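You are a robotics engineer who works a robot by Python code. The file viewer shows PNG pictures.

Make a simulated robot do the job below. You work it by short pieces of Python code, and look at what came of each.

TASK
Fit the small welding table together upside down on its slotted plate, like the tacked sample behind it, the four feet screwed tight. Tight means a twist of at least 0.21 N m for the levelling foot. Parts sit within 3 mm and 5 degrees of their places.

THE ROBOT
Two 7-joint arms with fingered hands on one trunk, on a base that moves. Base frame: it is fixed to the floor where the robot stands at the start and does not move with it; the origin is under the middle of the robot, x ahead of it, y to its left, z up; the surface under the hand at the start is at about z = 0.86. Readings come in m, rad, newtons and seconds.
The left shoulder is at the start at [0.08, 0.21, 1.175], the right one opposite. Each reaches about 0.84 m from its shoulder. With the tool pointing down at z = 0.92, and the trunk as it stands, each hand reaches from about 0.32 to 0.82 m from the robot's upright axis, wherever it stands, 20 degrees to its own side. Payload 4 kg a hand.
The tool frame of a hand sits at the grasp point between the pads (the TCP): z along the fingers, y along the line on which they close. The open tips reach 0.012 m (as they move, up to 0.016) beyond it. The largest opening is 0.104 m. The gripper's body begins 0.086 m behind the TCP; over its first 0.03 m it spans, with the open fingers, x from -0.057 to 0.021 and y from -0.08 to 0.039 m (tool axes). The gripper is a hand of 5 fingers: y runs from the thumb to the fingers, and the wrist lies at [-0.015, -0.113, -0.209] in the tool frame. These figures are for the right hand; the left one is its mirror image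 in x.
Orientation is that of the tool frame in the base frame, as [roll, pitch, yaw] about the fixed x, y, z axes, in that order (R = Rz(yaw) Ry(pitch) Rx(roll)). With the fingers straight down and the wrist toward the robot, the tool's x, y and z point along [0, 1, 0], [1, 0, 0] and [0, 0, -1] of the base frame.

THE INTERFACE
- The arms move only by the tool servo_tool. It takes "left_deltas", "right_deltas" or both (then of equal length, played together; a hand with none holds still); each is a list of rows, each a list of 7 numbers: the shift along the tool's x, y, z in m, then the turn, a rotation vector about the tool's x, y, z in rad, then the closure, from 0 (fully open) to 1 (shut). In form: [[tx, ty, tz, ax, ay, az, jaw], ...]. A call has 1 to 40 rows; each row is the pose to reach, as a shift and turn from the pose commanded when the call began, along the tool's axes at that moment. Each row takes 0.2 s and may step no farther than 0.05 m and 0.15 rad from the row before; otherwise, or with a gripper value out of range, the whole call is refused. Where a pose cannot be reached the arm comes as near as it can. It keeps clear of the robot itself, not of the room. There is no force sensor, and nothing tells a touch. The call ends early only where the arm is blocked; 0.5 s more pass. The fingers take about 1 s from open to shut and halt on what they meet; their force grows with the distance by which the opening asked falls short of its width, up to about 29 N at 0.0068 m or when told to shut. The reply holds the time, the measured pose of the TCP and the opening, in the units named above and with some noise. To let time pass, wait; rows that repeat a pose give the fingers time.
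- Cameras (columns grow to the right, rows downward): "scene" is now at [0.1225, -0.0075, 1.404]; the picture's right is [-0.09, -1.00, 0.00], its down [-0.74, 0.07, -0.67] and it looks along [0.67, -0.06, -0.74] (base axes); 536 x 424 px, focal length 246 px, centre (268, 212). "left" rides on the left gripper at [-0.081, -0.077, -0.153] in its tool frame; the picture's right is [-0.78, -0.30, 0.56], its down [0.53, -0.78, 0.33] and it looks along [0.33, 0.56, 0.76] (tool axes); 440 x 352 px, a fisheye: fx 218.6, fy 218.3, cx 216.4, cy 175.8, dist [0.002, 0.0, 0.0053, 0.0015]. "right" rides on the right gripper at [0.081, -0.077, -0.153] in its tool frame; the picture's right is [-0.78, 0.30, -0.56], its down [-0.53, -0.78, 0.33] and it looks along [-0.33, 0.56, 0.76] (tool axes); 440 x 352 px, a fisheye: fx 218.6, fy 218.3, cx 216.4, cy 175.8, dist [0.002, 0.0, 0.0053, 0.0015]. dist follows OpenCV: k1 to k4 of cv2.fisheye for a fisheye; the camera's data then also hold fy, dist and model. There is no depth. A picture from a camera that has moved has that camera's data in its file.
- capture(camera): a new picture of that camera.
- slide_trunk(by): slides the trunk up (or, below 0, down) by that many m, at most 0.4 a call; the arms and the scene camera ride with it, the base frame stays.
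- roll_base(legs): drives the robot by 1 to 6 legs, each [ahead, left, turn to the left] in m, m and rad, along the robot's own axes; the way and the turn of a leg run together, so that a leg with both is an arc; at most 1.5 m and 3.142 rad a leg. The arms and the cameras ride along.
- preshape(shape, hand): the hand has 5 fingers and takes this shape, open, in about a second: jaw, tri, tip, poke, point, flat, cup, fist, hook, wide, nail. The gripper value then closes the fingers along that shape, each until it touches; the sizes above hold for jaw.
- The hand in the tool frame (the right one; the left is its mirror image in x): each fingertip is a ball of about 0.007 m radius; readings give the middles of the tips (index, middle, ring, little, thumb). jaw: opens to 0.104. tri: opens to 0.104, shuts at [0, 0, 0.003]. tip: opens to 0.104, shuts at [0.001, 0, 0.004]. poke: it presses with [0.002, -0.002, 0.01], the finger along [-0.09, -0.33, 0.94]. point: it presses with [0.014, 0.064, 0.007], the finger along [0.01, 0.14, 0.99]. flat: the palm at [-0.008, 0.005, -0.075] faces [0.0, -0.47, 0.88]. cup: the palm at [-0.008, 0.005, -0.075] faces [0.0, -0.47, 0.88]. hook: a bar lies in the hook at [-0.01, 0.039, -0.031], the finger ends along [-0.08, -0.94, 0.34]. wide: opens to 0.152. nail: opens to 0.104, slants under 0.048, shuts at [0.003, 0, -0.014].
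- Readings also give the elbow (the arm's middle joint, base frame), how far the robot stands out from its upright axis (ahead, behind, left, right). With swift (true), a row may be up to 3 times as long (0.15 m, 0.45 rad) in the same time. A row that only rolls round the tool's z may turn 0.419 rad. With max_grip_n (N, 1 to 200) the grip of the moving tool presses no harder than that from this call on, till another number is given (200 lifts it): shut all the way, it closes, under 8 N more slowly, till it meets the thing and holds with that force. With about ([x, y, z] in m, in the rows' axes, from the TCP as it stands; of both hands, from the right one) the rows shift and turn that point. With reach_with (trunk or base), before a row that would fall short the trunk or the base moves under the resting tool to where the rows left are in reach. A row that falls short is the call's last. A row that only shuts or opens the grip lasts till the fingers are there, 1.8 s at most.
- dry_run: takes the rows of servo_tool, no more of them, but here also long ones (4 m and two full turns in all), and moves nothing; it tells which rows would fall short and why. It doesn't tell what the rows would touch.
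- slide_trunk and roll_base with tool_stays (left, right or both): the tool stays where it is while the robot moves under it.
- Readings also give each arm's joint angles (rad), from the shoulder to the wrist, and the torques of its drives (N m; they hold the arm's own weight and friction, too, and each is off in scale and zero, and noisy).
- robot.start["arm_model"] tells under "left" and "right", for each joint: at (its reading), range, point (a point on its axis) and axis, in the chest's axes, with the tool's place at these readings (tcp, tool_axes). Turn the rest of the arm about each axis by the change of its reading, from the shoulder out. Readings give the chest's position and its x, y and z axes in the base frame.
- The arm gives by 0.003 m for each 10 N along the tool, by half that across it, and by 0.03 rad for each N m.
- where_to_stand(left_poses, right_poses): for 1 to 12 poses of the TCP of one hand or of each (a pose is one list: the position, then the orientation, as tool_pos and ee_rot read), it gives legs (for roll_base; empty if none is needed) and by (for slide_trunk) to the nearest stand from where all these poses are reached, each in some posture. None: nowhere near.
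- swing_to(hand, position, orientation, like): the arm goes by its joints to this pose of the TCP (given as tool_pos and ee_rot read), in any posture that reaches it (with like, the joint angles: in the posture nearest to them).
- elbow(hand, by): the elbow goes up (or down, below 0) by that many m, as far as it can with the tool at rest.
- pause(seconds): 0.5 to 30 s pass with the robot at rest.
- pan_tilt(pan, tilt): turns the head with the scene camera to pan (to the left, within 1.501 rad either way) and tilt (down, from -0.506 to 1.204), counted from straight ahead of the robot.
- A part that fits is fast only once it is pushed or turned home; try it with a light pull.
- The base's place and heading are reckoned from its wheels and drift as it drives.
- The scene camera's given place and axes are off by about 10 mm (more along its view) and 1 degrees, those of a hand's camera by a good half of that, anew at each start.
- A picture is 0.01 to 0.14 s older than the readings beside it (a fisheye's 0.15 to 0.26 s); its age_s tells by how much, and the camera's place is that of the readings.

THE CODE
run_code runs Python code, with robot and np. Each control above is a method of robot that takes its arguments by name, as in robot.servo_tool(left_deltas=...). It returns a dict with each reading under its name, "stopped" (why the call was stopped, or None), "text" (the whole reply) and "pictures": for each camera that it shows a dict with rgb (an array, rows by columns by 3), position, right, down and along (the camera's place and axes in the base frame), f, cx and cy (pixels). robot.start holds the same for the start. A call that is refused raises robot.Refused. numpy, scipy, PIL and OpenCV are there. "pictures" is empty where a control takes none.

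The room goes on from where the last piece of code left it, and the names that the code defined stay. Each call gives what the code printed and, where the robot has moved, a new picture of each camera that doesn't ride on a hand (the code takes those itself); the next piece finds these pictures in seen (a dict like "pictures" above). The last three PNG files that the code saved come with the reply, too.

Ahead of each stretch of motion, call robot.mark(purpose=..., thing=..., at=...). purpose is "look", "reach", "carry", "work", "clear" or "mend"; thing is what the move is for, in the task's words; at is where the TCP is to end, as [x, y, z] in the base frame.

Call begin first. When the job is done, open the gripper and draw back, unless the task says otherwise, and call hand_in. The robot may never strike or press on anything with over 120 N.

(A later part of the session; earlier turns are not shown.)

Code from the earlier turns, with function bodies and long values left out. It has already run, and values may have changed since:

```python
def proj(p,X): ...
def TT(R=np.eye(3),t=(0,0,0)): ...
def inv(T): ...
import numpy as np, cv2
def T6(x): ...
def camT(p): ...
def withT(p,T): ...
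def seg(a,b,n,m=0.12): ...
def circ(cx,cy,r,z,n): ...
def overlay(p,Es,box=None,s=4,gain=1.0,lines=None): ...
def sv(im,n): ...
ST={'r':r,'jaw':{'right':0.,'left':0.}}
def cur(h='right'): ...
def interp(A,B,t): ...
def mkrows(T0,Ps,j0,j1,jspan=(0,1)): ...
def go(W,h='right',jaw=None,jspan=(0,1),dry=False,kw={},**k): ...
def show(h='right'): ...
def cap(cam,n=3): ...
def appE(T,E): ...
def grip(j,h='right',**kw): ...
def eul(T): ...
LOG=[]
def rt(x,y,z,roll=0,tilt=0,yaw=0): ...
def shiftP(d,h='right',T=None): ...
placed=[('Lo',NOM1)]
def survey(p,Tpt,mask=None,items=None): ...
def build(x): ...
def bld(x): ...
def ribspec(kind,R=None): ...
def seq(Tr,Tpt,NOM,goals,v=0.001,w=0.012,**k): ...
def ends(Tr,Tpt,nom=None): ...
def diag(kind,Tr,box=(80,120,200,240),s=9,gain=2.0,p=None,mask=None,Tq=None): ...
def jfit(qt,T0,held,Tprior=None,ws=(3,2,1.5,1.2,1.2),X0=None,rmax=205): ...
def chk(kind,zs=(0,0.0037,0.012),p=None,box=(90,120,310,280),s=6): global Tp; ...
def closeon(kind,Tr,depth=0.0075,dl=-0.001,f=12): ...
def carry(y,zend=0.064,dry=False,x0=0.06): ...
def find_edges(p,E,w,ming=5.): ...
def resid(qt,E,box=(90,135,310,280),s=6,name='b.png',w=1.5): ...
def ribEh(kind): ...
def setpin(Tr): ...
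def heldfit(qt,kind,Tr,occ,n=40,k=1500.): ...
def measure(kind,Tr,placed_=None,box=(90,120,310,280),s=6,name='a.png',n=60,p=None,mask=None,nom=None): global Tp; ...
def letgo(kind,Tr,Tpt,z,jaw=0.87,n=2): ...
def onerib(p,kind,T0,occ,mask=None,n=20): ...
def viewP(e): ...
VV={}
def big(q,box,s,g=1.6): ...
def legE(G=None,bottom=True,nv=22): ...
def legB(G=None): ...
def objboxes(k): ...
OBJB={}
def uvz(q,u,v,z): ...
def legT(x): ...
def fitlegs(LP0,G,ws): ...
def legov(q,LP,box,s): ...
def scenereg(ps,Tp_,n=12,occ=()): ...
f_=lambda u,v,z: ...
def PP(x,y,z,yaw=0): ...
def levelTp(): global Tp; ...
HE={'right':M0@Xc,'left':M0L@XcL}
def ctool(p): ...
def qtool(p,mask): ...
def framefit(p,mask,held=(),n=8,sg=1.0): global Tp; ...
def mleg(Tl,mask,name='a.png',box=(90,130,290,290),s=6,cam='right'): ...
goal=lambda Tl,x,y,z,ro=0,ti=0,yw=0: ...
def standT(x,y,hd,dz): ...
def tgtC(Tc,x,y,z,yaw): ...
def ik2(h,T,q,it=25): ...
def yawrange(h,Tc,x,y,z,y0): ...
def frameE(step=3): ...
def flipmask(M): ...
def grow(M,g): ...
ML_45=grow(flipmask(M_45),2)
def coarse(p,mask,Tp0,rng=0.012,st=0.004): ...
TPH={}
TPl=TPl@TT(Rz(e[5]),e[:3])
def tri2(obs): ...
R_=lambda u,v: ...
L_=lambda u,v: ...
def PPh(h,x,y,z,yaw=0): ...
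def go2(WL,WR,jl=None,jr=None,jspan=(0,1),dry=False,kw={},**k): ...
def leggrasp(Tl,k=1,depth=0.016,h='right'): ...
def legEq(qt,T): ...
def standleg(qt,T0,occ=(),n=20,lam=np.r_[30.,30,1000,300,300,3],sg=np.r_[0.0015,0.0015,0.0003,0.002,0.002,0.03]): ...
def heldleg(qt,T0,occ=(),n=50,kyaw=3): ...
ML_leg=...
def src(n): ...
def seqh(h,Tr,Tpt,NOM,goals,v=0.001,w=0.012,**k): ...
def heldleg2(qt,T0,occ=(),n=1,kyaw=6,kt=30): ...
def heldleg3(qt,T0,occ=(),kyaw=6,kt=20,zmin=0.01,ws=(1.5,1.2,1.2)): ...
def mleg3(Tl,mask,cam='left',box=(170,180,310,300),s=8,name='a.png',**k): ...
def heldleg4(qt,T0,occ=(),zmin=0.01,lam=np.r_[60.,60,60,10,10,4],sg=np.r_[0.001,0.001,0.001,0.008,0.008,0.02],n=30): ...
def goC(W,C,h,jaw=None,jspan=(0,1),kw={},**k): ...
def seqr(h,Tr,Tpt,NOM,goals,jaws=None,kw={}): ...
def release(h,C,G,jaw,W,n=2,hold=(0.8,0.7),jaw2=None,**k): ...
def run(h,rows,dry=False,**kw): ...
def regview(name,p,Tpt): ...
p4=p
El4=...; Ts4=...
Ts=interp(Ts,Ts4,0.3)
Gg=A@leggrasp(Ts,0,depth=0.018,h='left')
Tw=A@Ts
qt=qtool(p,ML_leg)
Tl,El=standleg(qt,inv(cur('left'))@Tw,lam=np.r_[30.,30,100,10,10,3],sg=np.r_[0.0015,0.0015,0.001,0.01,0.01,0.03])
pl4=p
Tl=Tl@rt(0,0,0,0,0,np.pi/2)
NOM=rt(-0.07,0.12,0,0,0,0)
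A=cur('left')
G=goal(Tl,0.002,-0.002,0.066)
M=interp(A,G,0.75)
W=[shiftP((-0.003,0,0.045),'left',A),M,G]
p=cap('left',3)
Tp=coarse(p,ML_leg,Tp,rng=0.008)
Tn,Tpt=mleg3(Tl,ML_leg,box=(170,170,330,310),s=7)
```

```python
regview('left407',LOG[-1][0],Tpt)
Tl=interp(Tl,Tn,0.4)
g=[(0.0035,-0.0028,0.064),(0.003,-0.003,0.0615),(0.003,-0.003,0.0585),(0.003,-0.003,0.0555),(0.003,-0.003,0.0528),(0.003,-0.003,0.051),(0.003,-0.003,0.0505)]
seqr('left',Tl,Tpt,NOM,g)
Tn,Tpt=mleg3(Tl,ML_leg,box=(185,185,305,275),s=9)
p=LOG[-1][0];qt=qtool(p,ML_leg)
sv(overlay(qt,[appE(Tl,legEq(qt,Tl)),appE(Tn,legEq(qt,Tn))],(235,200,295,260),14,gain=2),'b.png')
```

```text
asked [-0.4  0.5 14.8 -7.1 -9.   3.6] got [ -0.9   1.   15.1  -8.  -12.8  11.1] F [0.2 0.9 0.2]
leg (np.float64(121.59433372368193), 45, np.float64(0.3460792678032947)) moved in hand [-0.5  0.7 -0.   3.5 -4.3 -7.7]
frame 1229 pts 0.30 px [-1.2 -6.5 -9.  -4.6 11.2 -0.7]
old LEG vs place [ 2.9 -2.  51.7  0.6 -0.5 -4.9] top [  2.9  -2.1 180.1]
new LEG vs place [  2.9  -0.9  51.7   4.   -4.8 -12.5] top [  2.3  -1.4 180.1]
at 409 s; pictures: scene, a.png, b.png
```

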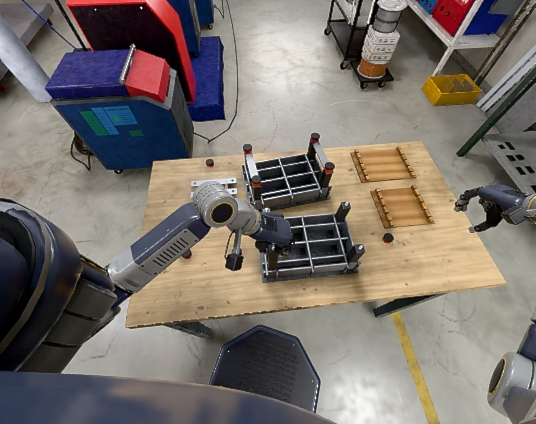

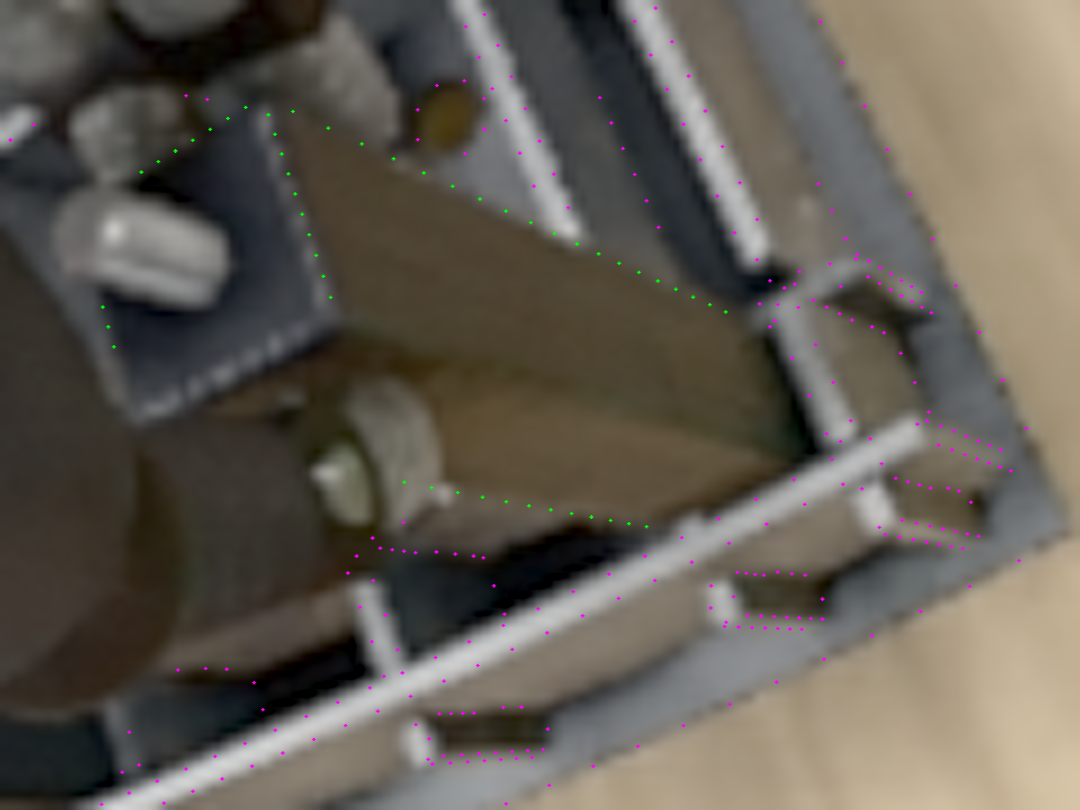

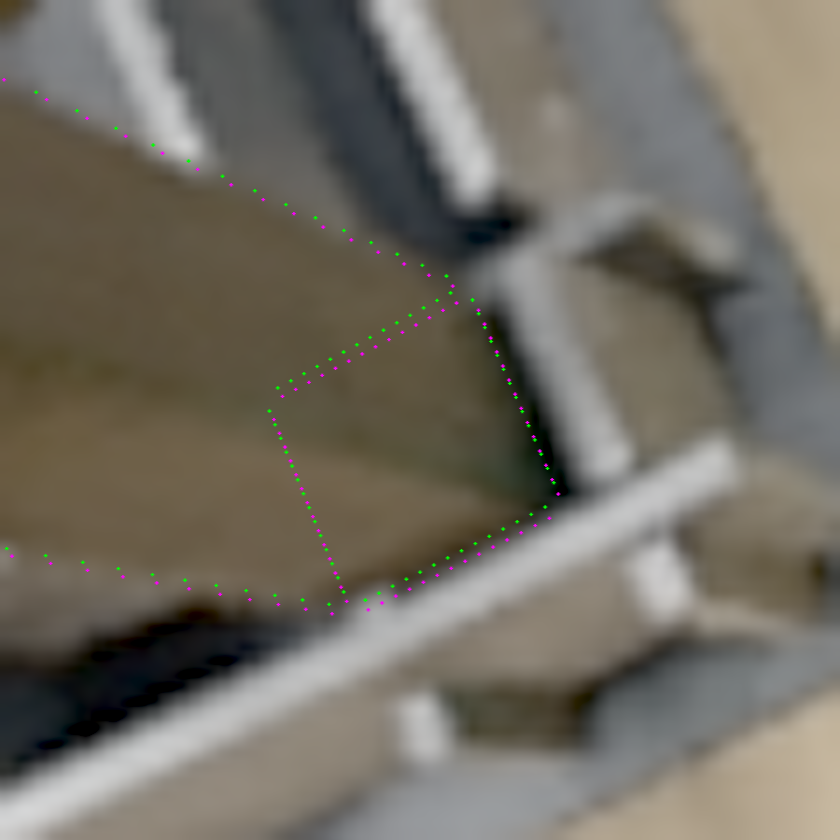

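```python
Tl=interp(Tl,Tn,0.3)
g=[(0.001,-0.0003,0.051),(-0.0008,0.0008,0.0505),(-0.0011,0.0011,0.050),(-0.0011,0.0011,0.048),(-0.0011,0.0011,0.0455),(-0.0011,0.0011,0.043),(-0.001,0.001,0.0405),(-0.001,0.001,0.039)]
seqr('left',Tl,Tpt,NOM,g)
Tn,Tpt=mleg3(Tl,ML_leg,box=(185,185,305,275),s=9,zmin=0.02)
```

```text
asked [-3.7 -2.8 12.7 -1.6 -1.9 -7.1] got [ -3.7  -3.1  12.8   0.9   0.9 -11. ] F [-0.3 -0.1  0.4]
leg (np.float64(111.37872714782894), 40, np.float64(0.25543056148796045)) moved in hand [-0.4  0.6  0.   8.   3.5 -2.4]
frame 1164 pts 0.30 px [-1.3 -6.3 -9.2 -5.5 11.8 -1.4]
old LEG vs place [-0.9  1.2 39.   3.  -3.5  1.6] top [ -1.4   0.8 167.4]
new LEG vs place [-1.7  2.7 39.  11.1 -0.  -0.7] top [ -1.8   1.3 167.4]
at 411 s; pictures: scene, a.png
```

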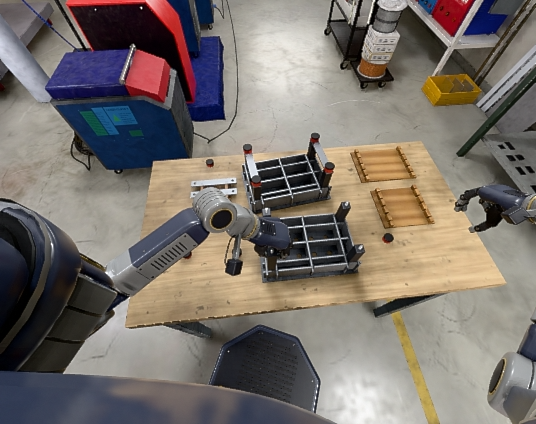

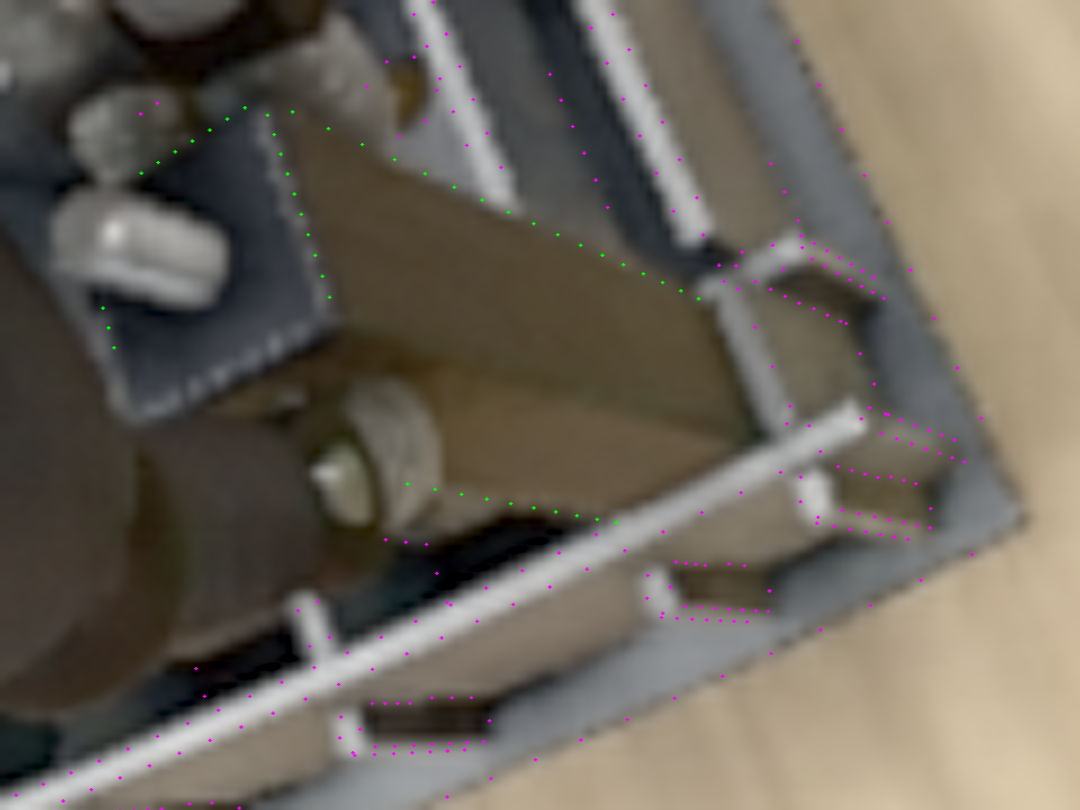

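```python
zs=[0.037,0.033,0.027,0.021,0.015,0.009,0.005,0.002,0.0]
xs=np.interp(zs,[0,0.02,0.04],[0.0,0.0002,0.0008])
g=[(-x,x,z) for x,z in zip(xs,zs)]
seqr('left',Tl,Tpt,NOM,g)
Tn,Tpt=mleg3(Tl,ML_leg,box=(175,185,305,275),s=8,zmin=0.055)
```

```text
asked [ 1.3  1.2 39.  -3.  -3.6  1.7] got [-0.2  1.4 34.3 -4.   0.   3. ] F [ 0.8 -0.8 -9.3]
leg (np.float64(94.6223324907019), 27, np.float64(0.1491683158058933)) moved in hand [ 0.1  0.3  0.   6.2 -7.6 -0.7]
frame 1078 pts 0.32 px [-1.1 -7.  -7.2 -4.5 11.1  0.1]
old LEG vs place [-0.3 -0.4  3.2 -2.  -2.7  0.4] top [ -0.6  -0.1 131.6]
new LEG vs place [  0.6   0.6   3.2   4.1 -10.3  -0.2] top [ -0.7   0.1 131.6]
at 413 s; pictures: scene, a.png
```

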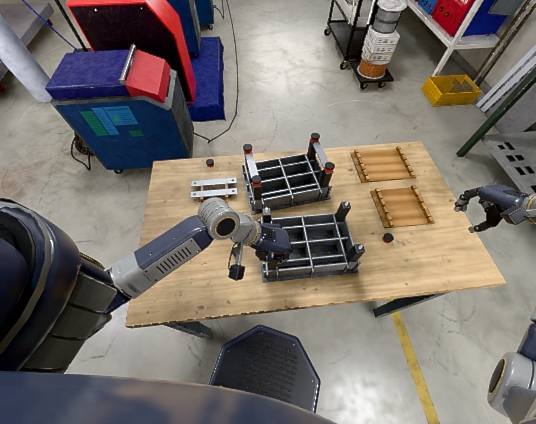

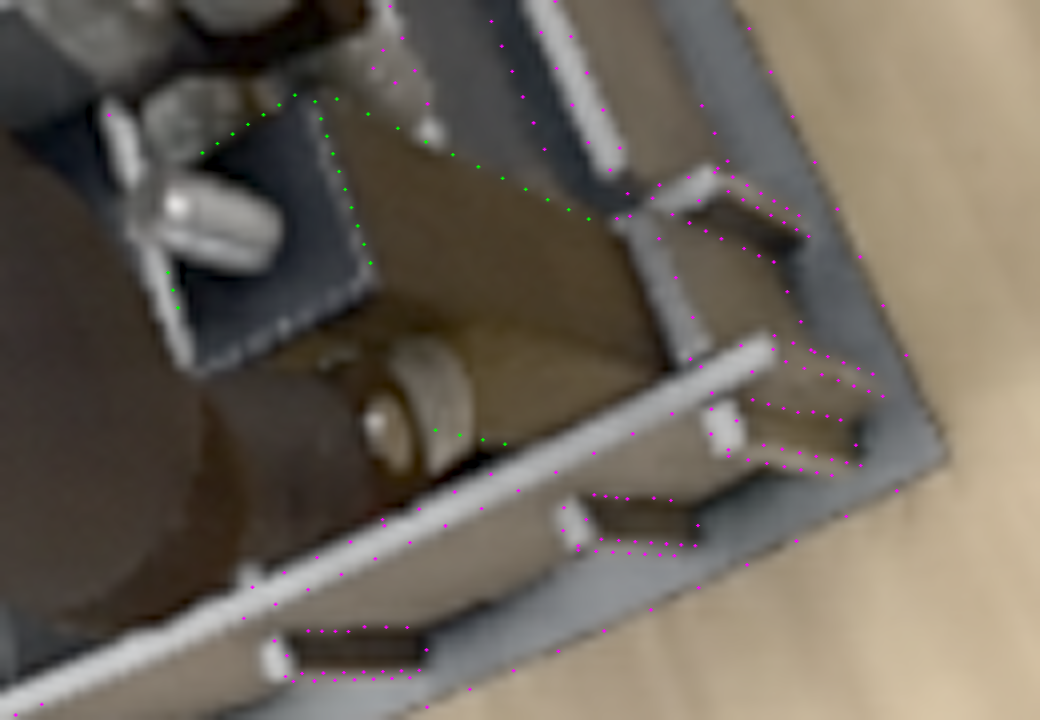

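```python
A=cur('left');C=ST['C']
up=shiftP((0,0,0.066),'left',A)
robot.mark(purpose='clear',thing='leg',at=list(up[:3,3]))
rows,_=release('left',C,shiftP((0,0,-0.001),'left',A),0.58,[up],n=1,hold=(0.68,),v=0.025,w=0.12,rad=0.02)
run('left',rows)
pa=cap('left',4);ps=cap('scene',4)
placed.append(('G',NOM.copy()))
qt,Tpt,Ev=framefit(pa,ML_45);regview('left416',pa,Tpt)
Els=[appE(Tpt@T,legEq(qt,Tpt@T)) for k,T in placed if k=='G']
sv(overlay(qt,[np.vstack(Els),Ev[::3]],(60,90,330,330),4,gain=1.5),'a.png')
sv(overlay(qt,[np.vstack(Els)],(200,190,300,270),10,gain=1.5),'b.png')
print(list(VV.keys()))
```

```text
frame 1186 pts 0.31 px [-1.  -6.4 -4.9 -4.4  9.7 -0.4]
[210.3, 211.6, 213.4, 214.4, 215.6, 217.1, 218.5, 220.1, 221.6, 222.7, 223.7, 224.6, 225.9, 227.6, 228.5, 229.7, 231.2, 232.6, 234.6, 237.7, 250.4, 251.9, 254.0, 256.0, 256.9, 258.3, 260.7, 262.7, 278.6, 280.4, 281.9, 282.8, 283.7, 285.0, 287.3, 303.5, 305.5, 306.9, 308.7, 323.2, 325.3, 326.6, 328.3, 'right351', 'left351', 'left356', 'left382', 'left388', 'left397', 'left407', 'left416']
at 416 s; pictures: scene, a.png, b.png
```

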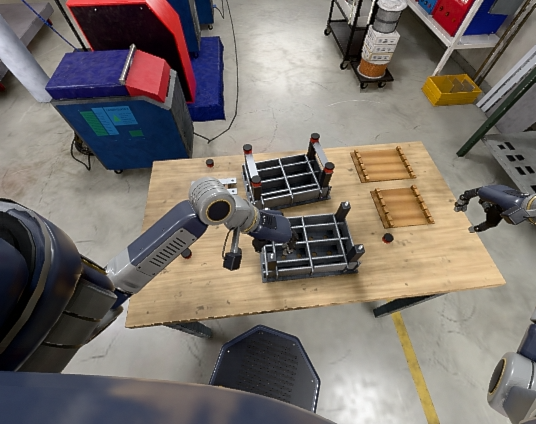

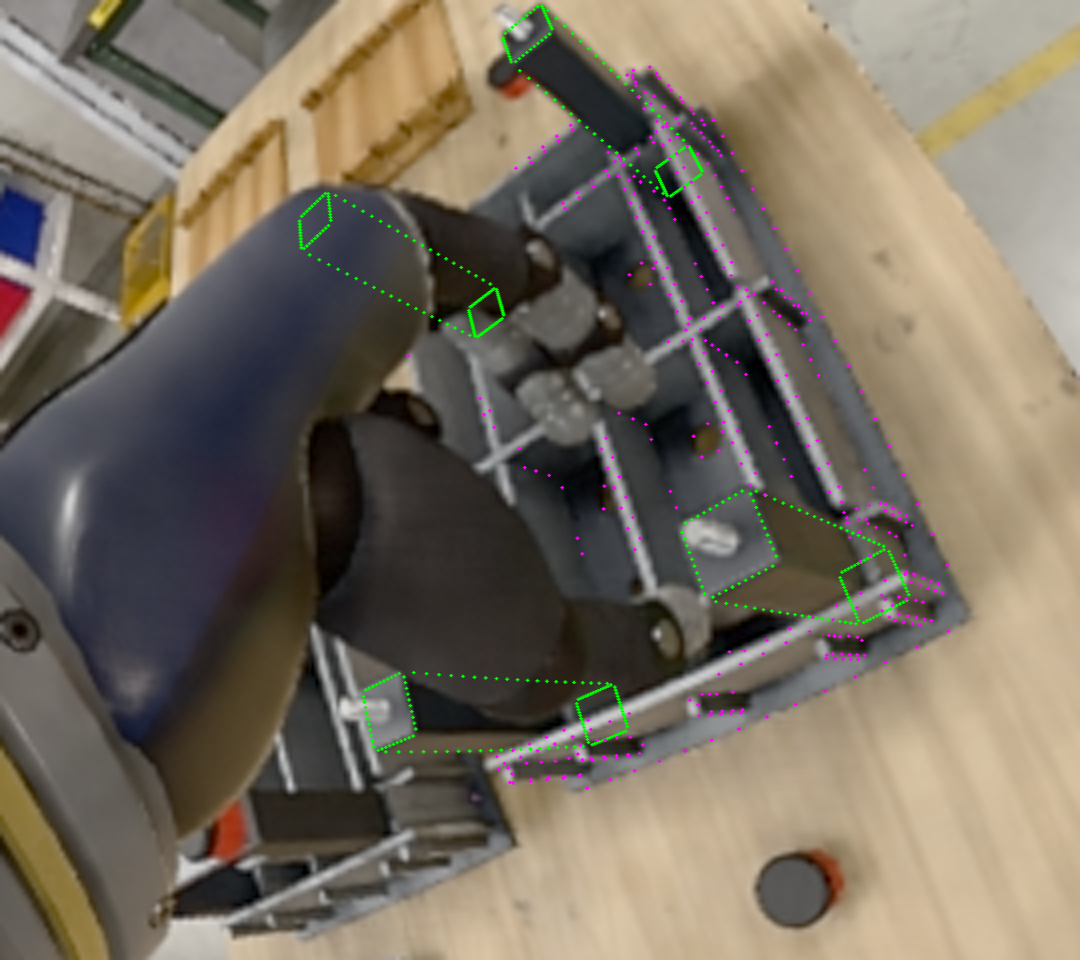

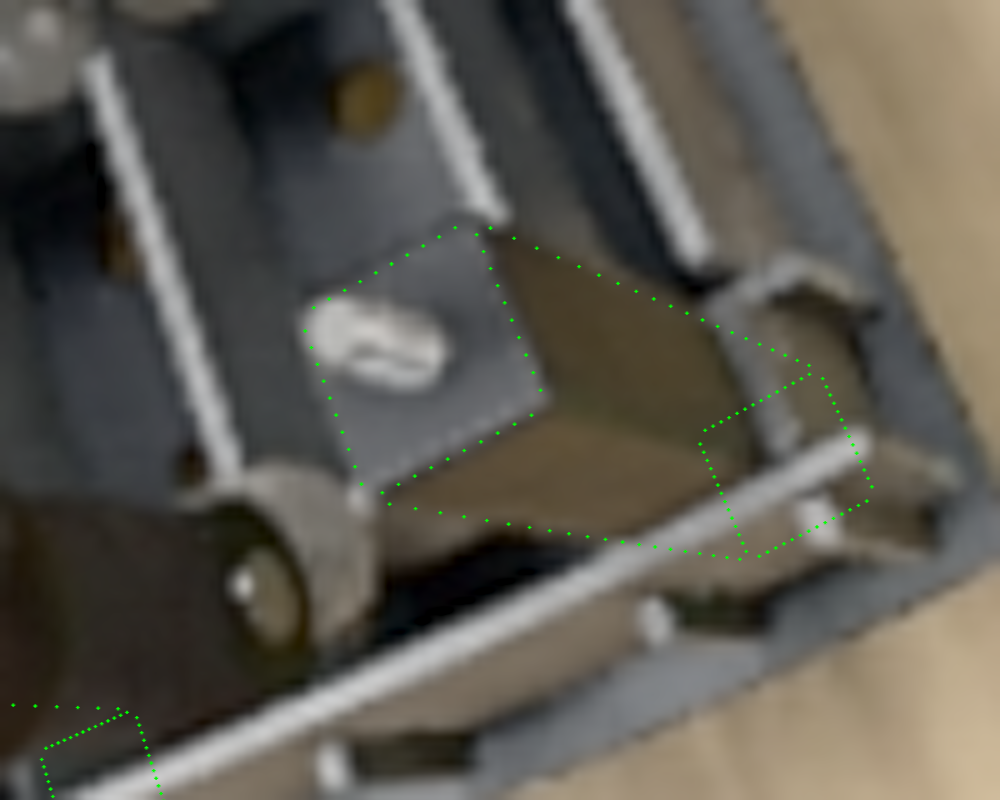

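```python
VV['left399']=withT(p4,inv(TPH['left'])@ctool(p4)@HE['left'])
VV['left403']=withT(pl4,inv(TPH['left'])@ctool(pl4)@HE['left'])
sv(overlay(VV['left399'],[],(220,105,330,225),9,gain=1.1),'a.png')
sv(overlay(VV['left382'],[],(195,110,295,200),11,gain=1.1),'b.png')
sv(overlay(VV['left403'],[],(200,85,330,210),8,gain=1.1),'c.png')
```

```text
at 416 s; pictures: a.png, b.png, c.png
```

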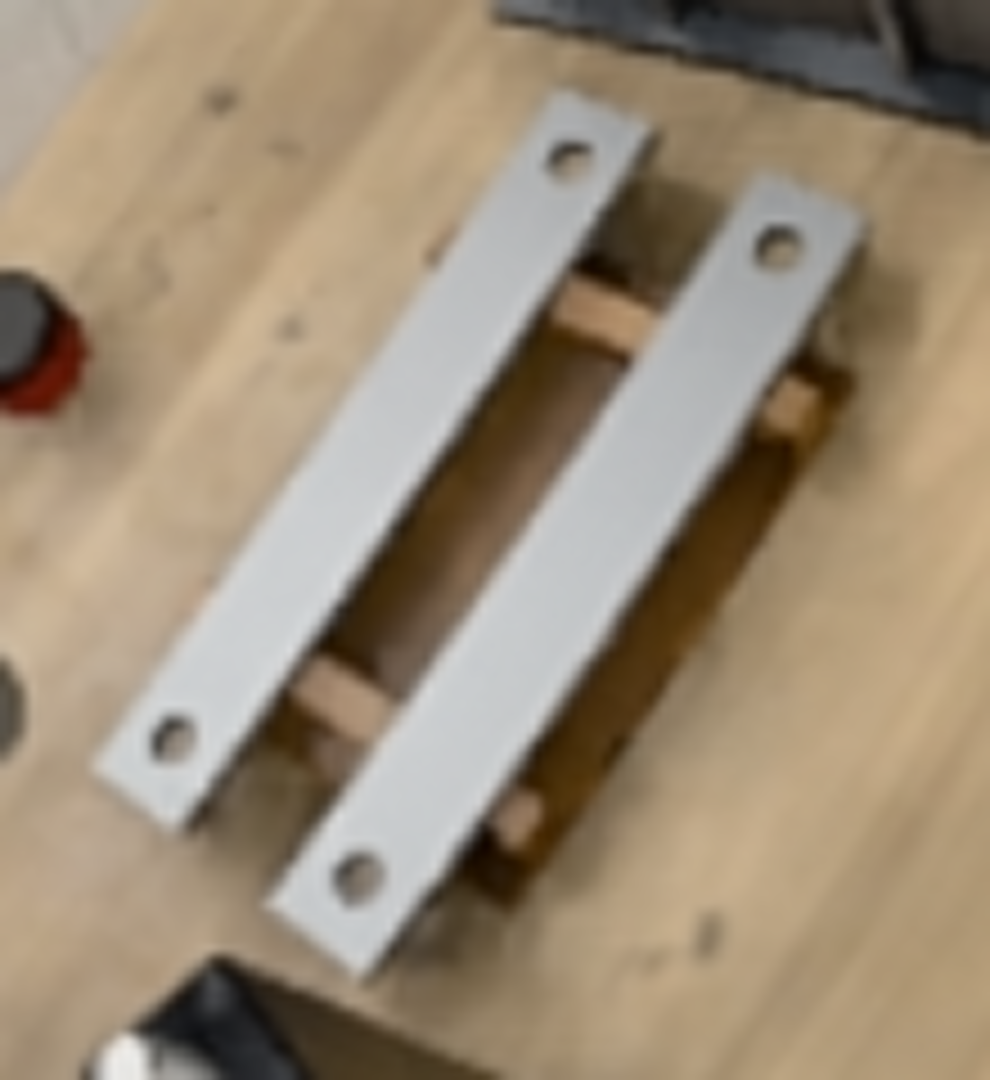

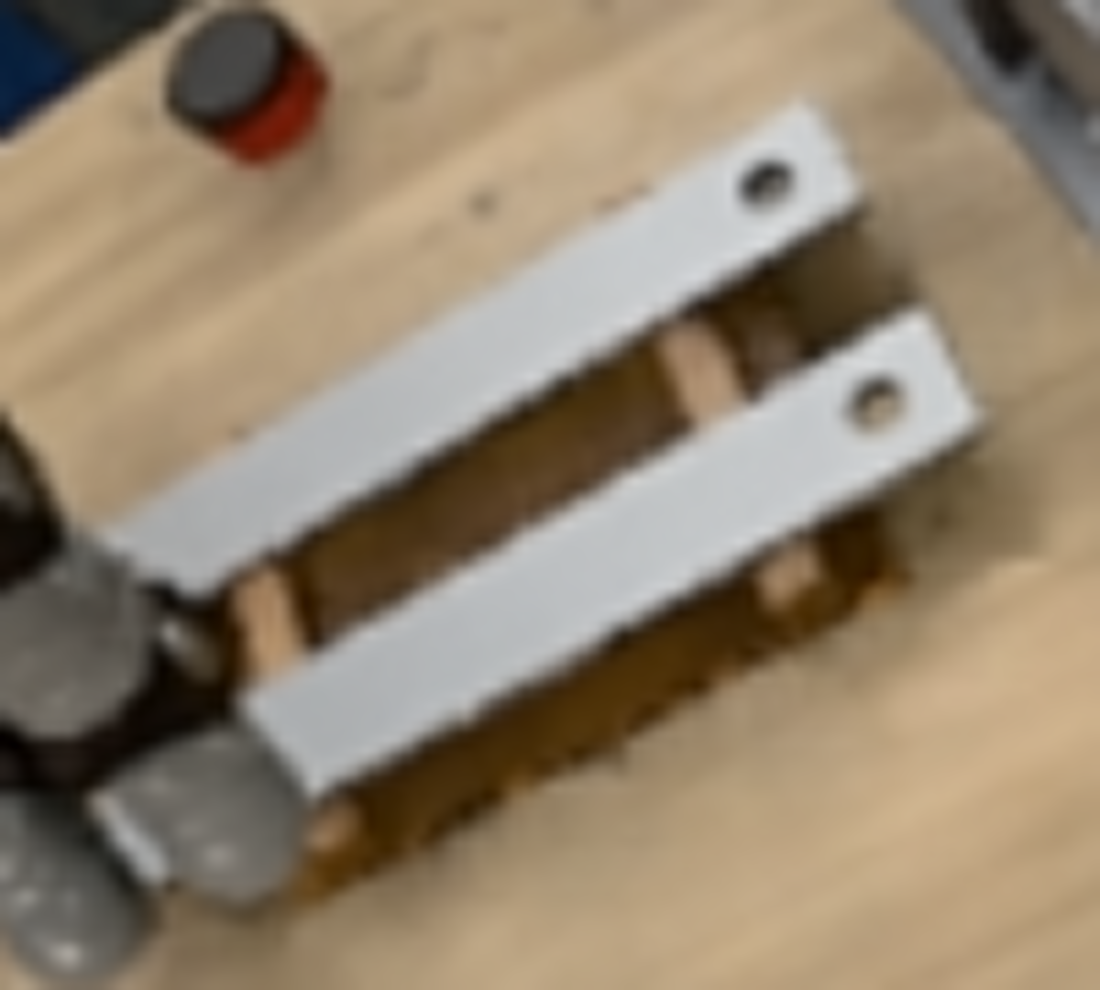

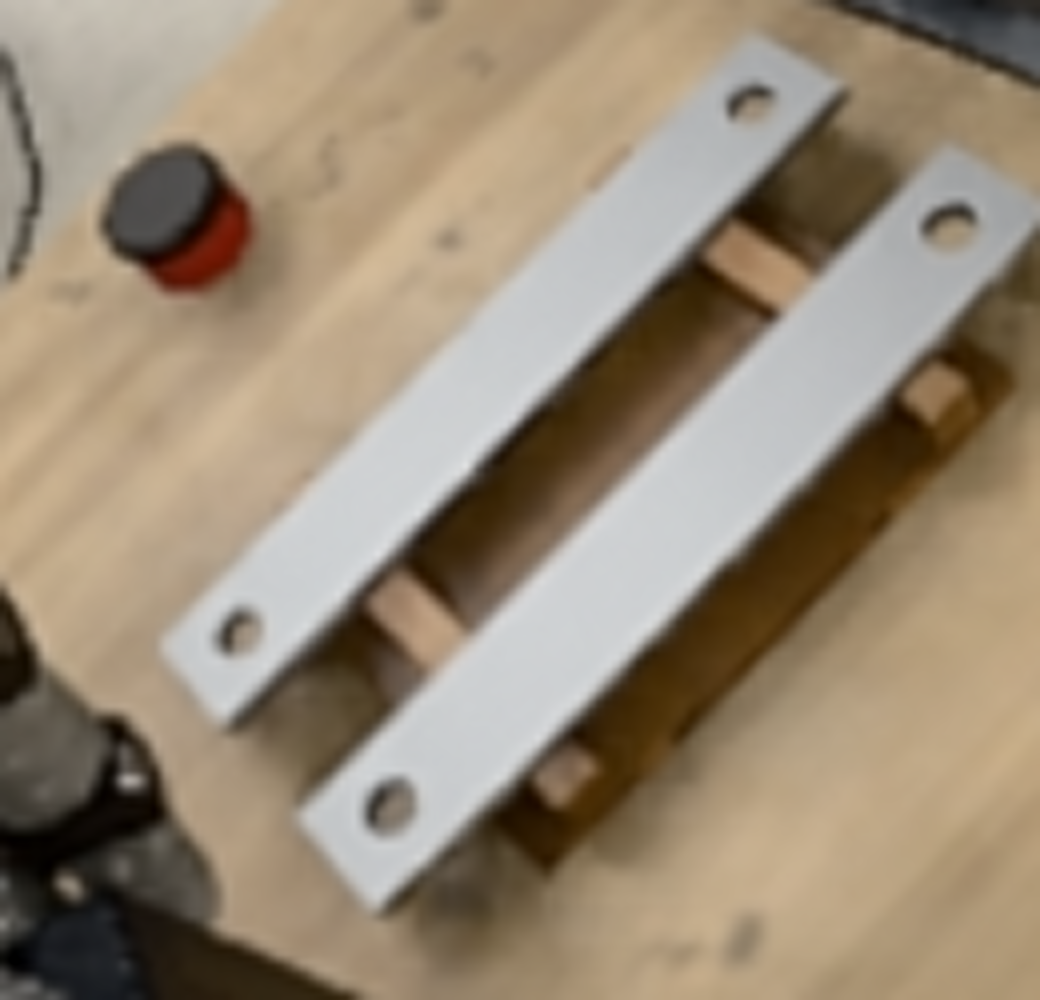

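```python
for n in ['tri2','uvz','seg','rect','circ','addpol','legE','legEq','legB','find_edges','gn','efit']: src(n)
def px(box,s,X,Y): return (box[0]+X/s-0.5,box[1]+Y/s-0.5)
b1=lambda X,Y:(VV['left399'],)+px((220,105),9,X,Y)
b2=lambda X,Y:(VV['left403'],)+px((200,85),8,X,Y)
b3=lambda X,Y:(VV['left382'],)+px((195,110),11,X,Y)
pts={'nh1':[b1(778,247),b2(950,225),b3(875,402)],'nh2':[b1(357,877),b2(390,805)],'fh1':[b1(570,160),b2(750,104),b3(767,185)],'fh2':[b1(174,738),b2(238,630)],
'nc1':[b1(765,168),b2(945,143),b3(920,305)],'nc2':[b1(866,213),b3(985,412)],'nc3':[b1(362,980),b2(378,913)],'nc4':[b1(268,903),b2(296,818)],
'base1':[b1(852,378),b2(1015,378),b3(908,573)],'base2':[b1(512,908),b2(548,868)],'rail1':[b1(790,438),b2(935,428),b3(778,612)]}
for k,v in pts.items(): print(k,tri2(v),[ (np.array(uvz(*o,0.014))*1000).round(1) for o in v])
```

```text
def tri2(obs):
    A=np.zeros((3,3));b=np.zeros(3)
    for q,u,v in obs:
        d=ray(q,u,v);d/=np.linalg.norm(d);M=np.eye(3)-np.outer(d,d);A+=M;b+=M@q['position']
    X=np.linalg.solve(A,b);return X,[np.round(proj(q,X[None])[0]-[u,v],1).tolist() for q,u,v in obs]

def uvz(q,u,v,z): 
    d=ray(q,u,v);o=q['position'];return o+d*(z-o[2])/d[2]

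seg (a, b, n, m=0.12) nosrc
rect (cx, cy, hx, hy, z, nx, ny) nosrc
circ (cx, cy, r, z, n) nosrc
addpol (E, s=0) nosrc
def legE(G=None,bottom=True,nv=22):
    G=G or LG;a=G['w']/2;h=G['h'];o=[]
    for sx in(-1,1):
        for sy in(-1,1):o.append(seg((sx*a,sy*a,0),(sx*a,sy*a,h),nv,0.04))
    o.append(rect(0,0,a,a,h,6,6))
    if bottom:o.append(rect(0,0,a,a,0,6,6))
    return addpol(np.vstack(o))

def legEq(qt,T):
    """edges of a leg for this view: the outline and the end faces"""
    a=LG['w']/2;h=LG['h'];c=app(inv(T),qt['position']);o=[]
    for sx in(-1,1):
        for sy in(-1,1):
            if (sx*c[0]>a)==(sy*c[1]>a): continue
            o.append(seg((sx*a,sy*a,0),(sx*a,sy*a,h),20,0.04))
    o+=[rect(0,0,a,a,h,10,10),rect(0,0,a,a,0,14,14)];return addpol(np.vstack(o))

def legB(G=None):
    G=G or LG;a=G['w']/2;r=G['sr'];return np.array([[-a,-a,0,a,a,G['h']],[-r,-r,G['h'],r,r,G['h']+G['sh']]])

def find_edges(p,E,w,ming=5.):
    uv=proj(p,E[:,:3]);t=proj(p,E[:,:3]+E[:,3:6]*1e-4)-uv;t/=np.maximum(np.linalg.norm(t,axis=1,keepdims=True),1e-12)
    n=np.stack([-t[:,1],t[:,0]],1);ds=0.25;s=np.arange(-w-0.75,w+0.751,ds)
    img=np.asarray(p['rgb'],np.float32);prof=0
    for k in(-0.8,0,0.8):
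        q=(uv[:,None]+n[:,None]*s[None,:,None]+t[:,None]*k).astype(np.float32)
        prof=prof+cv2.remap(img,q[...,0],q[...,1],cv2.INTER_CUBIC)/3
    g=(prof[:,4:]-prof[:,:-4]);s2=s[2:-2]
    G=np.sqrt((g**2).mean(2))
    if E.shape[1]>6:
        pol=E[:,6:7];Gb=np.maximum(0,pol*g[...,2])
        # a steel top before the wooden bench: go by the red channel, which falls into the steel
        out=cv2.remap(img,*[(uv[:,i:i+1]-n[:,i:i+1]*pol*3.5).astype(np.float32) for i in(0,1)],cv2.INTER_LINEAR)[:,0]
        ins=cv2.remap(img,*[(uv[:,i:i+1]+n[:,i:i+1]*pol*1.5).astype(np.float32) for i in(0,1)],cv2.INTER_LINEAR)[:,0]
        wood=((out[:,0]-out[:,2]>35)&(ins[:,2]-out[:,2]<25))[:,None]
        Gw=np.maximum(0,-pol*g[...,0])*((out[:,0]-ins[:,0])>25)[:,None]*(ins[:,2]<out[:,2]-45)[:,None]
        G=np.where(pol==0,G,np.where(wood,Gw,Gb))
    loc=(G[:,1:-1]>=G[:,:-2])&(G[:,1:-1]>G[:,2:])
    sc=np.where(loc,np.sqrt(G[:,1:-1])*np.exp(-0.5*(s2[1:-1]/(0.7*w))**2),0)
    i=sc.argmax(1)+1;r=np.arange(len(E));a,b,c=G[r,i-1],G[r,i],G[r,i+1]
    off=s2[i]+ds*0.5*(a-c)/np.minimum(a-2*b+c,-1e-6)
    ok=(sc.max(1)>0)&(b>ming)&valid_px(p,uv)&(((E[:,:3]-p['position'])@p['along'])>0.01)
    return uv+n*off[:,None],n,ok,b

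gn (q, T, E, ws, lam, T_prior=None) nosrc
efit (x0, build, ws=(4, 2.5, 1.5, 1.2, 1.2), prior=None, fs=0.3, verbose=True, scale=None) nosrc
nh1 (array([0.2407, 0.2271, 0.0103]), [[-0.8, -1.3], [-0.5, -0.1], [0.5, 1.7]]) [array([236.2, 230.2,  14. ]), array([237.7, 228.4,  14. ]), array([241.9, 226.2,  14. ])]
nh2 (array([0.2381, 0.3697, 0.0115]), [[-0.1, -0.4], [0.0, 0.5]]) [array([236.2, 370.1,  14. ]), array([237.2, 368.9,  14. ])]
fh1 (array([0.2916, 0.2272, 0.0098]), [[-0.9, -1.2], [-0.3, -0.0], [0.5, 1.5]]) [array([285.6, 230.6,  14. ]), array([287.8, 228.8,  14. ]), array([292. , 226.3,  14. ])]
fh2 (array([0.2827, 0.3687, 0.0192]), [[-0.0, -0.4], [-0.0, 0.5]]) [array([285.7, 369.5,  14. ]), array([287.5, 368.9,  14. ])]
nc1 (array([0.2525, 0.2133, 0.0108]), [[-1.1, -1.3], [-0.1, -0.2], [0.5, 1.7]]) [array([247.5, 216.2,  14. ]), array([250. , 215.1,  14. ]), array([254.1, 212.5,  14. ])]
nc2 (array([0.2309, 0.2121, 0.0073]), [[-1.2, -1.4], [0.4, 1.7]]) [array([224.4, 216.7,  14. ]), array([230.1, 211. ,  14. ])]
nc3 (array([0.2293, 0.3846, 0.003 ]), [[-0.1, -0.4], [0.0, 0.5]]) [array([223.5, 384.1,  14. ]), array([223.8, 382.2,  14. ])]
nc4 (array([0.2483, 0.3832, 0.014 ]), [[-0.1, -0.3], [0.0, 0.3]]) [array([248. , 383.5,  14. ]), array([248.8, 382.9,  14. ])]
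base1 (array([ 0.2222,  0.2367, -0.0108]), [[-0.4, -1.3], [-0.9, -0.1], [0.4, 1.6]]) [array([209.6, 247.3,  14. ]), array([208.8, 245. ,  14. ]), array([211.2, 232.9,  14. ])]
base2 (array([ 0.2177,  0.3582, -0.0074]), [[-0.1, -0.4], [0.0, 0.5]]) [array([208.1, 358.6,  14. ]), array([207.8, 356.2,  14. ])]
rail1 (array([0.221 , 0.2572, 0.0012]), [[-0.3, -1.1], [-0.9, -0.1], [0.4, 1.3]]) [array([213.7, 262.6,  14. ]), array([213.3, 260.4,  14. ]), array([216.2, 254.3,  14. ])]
at 416 s; pictures: none, as the robot has not moved
```

```python
A=cur('left')
Ga=PPh('left',0.237,0.299,0.055,0)
W=[PPh('left',0.02,0.20,0.19,-1.05),PPh('left',0.20,0.29,0.13,-0.1),Ga]
print(go(W,'left',dry=True,v=0.035,rad=0.06)[:200])
for xb,yb in ((0.237,0.12),(0.237,-0.12),(0.287,0.12),(0.287,-0.12)):
    W2=[PPh('left',xb,0.299,0.055,0),PPh('left',xb,0.299,0.014,0),PPh('left',xb-0.03,0.299,0.18,0),PPh('left',0,yb,0.18,-np.pi/2),PPh('left',0,yb,0.13,-np.pi/2)]
    Wd=W[:2]+W2
    rows=mkrows(A,Wd,0.6,0.6)
    print(xb,yb,robot.dry_run(left_deltas=rows)['text'][:250].split('\n')[0])
```

```text
every row is in reach
left fingertips at the last pose, as now bent (base frame): [[0.536, -0.417, 0.916], [0.533, -0.435, 0.916], [0.565, -0.458, 0.975], [0.564, -0.47, 0.982], [0.592, -0.437, 0.917]
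0.237 0.12 every row is in reach
0.237 -0.12 every row is in reach
0.287 0.12 every row is in reach
0.287 -0.12 every row is in reach
at 416 s; pictures: scene
```

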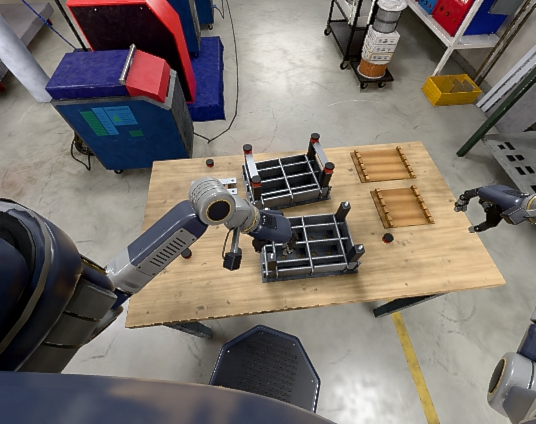

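```python
robot.mark(purpose='reach',thing='bar',at=list(PPh('left',0.237,0.299,0.014,0)[:3,3]))
go(W,'left',jaw=0.63,v=0.035,rad=0.06)
show('left');print(np.array(ST['r']['left_fingertips'])*1000)
p=cap('left',5);pr=cap('right',4)
sv(cv2.resize(p['rgb'],None,fx=2.7,fy=2.7,interpolation=cv2.INTER_CUBIC),'a.png')
sv(cv2.resize(pr['rgb'],None,fx=2.5,fy=2.5,interpolation=cv2.INTER_CUBIC),'b.png')
```

```text
off target (tool axes) [-0.0038 -0.0011  0.0005  0.0018 -0.0008  0.0089]
left P: [230.7 292.8  50.4] rpy [-0.17 -0.03 -0.41] open 38.0 q [ 1.06  0.53 -1.2   1.22  0.18 -0.86  0.55] tau [ 0.3 10.1  2.8  5.8 -0.4  0.6  0.1] elbow [-0.16  0.44  0.28] t 420.5
[[ -7.8  26.2   4.1]
 [  8.5  26.5   4.7]
 [ 25.4  -7.4 -55. ]
 [ 36.6  -7.9 -61.9]
 [  0.1 -27.7   3.2]]
at 421 s; pictures: scene, a.png, b.png
```

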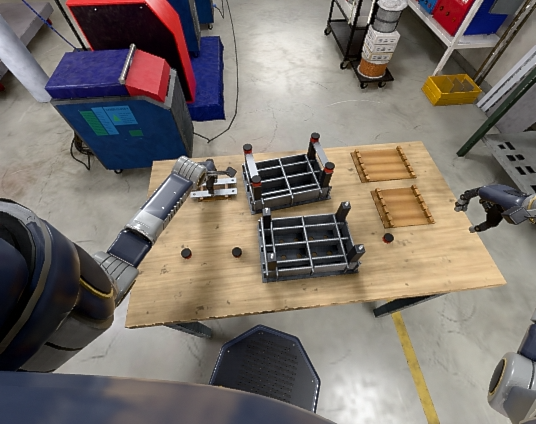

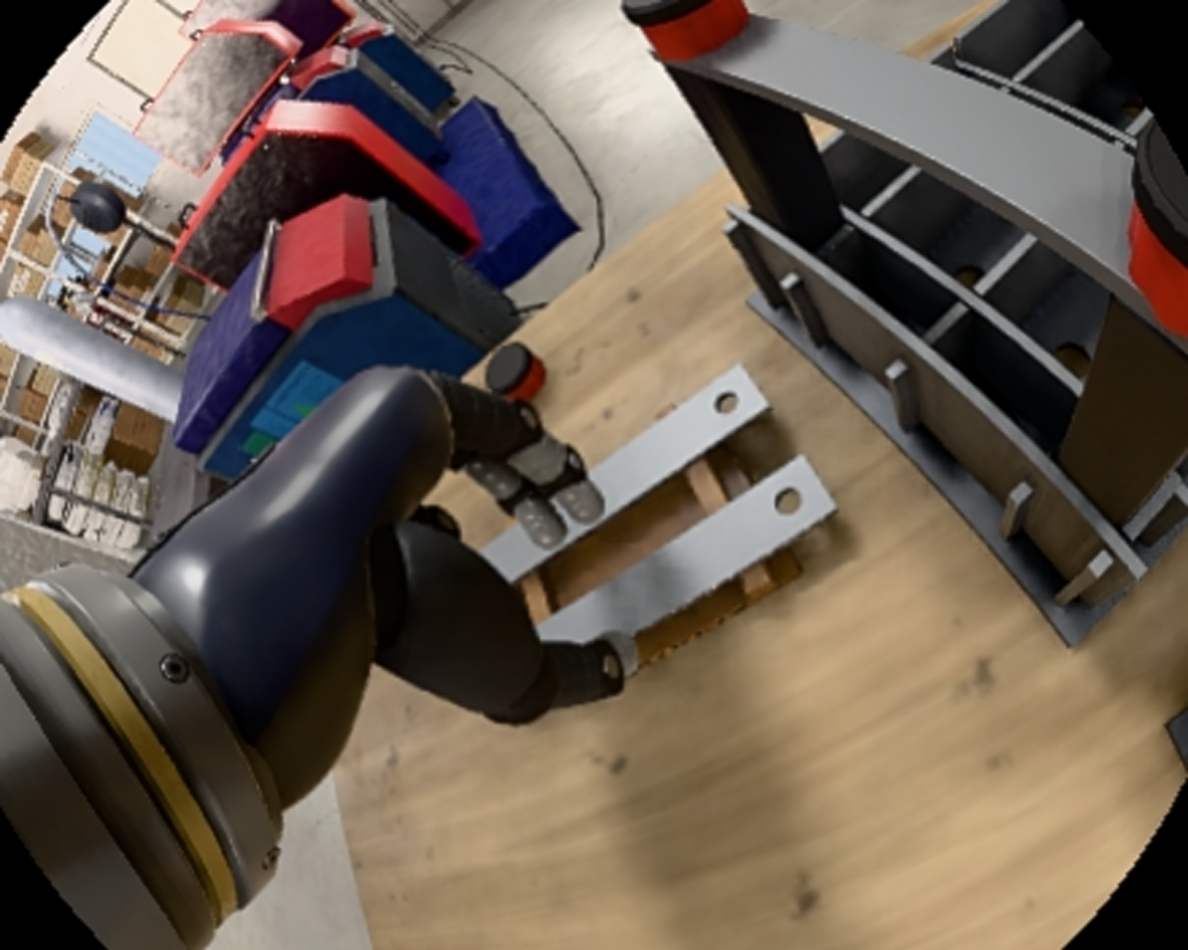

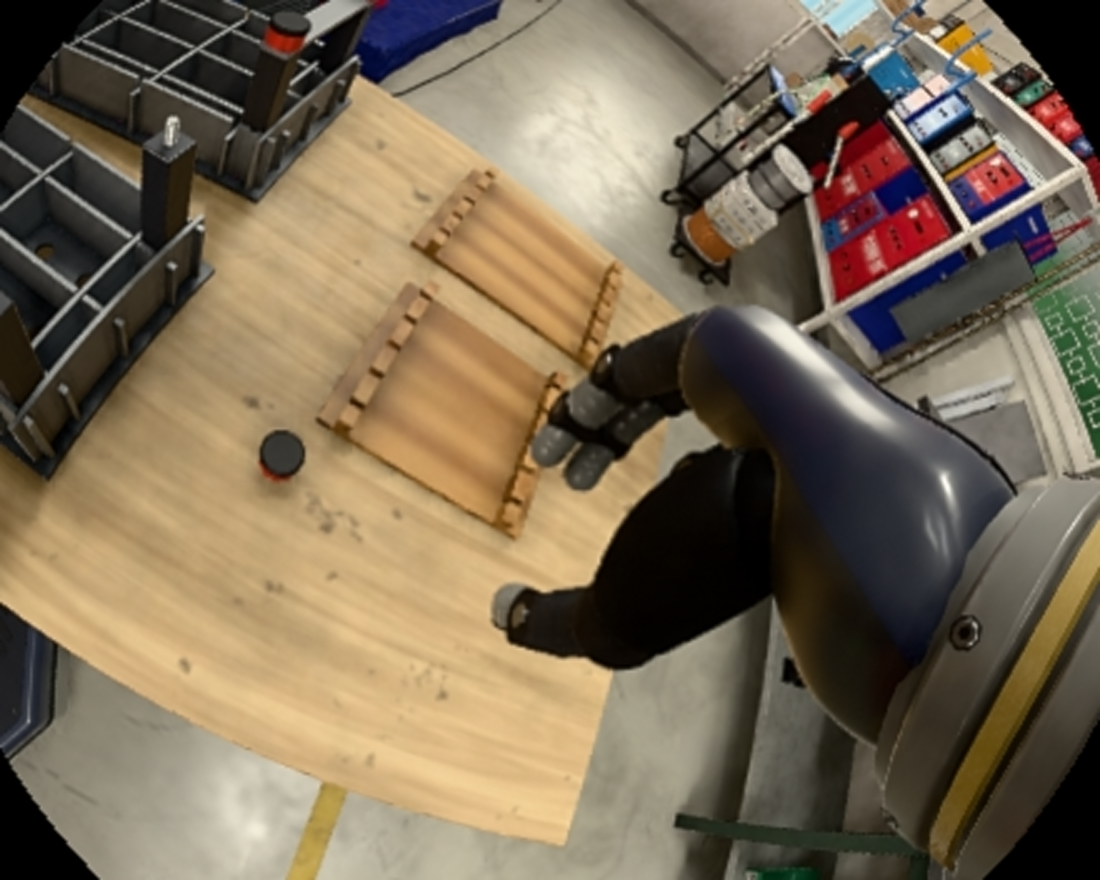

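```python
from scipy.optimize import least_squares
BR={'w':0.024,'L':0.167,'d':0.009,'t':0.004,'hx':0.07}
def barE(B=None,n=40):
    B=B or BR;a=B['L']/2;b=B['w']/2;t=B['t']
    o=[seg((-a,b,t),(a,b,t),n,0.02),seg((-a,-b,t),(a,-b,t),n,0.02),seg((a,-b,t),(a,b,t),8,0.12),seg((-a,-b,t),(-a,b,t),8,0.12),circ(B['hx'],0,B['d']/2,t,14),circ(-B['hx'],0,B['d']/2,t,14)]
    return np.vstack([e[:,:6] for e in o])
def barB(B=None):
    B=B or BR;return np.array([[-B['L']/2,-B['w']/2,0,B['L']/2,B['w']/2,B['t']]])
OBJB['B']=barB()
def mvfit(x0,build,sg,ws=(4,2.5,1.5,1.2,1.2),fs=0.3,verbose=True):
    """build(x) -> [(q,E)], gaussian prior sg round x0"""
    x=np.array(x0,float);sg=np.array(sg,float);x0=x.copy()
    for w in ws:
        M=[find_edges(q,E,w) for q,E in build(x)]
        def res(d):
            o=[]
            for (q,E),(m,n,ok,g) in zip(build(x0+d*sg),M):
                o.append((((proj(q,E[:,:3])-m)*n).sum(1)*np.minimum(1,g/25))[ok])
            e=np.concatenate(o);c=max(fs,w/4)
            return np.r_[np.sign(e)*c*np.sqrt(np.log1p((e/c)**2))/0.35,d]
        r=least_squares(res,(x-x0)/sg,diff_step=None,x_scale=1.0,max_nfev=8);x=x0+r.x*sg
    e=r.fun[:-len(x)]*0.35
    cov=np.linalg.inv(r.jac.T@r.jac)
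    if verbose: print(len(e),'pts %.2f px'%(1.48*np.median(np.abs(e))))
    return x,np.sqrt(np.diag(cov))*sg
pb1=p
p['mask']=ML_45
VV['left421']=withT(p,inv(TPH['left'])@ctool(p)@HE['left'])
for k in ('left399','left403'): VV[k]['mask']=ML_45 if k=='left399' else ML_leg
vs=['left421','left399','left403','left382']
def moved(q,d): 
    return withT(q,TT(t=d[:3])@camT(q)@T6(np.r_[0,0,0,d[3:]]))
def build(x):
    B=dict(BR,w=x[7],L=x[8],d=x[9]);E=barE(B)
    Es=np.vstack([appE(rt(x[0],x[1],x[6]-B['t'],0,0,np.pi/2+x[2]),E),appE(rt(x[3],x[4],x[6]-B['t'],0,0,np.pi/2+x[5]),E)])
    return [(moved(VV[k],x[10+6*i:16+6*i]),Es) for i,k in enumerate(vs)]
x0=np.r_[0.237,0.299,0,0.287,0.299,0,0.014,0.024,0.167,0.009,np.zeros(24)]
sg=np.r_[0.005,0.005,0.02,0.005,0.005,0.02,0.004,0.001,0.002,0.001,np.tile([0.0002]*3+[0.0005]*3,1),np.tile([0.003]*3+[0.004]*3,3)]
x,sd=mvfit(x0,build,sg,ws=(6,5,4,2.5,1.5,1.2,1.2))
print((x[:10]*1000).round(1),(sd[:10]*1000).round(1));print((x[10:].reshape(4,6)*1000).round(1))
b=build(x)
sv(overlay(b[0][0],[b[0][1]],(170,125,320,260),7,gain=1.1),'a.png')
sv(overlay(b[2][0],[b[2][1]],(200,85,335,210),7,gain=1.1),'b.png')
```

```text
804 pts 0.13 px
[237.8 299.8   1.  287.8 299.7   1.6  13.8  25.2 167.5   9.6] [0.4 0.3 1.4 0.4 0.3 1.5 0.6 0.1 0.2 0.1]
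[[-0.  -0.   0.  -0.   0.  -0.1]
 [ 0.8 -0.5  0.8  0.8 -2.  -0.1]
 [ 0.8  0.3 -0.8  0.4 -2.2  2.5]
 [-0.4  3.3 -2.7 -0.8 -1.2  6.5]]
at 421 s; pictures: a.png, b.png
```

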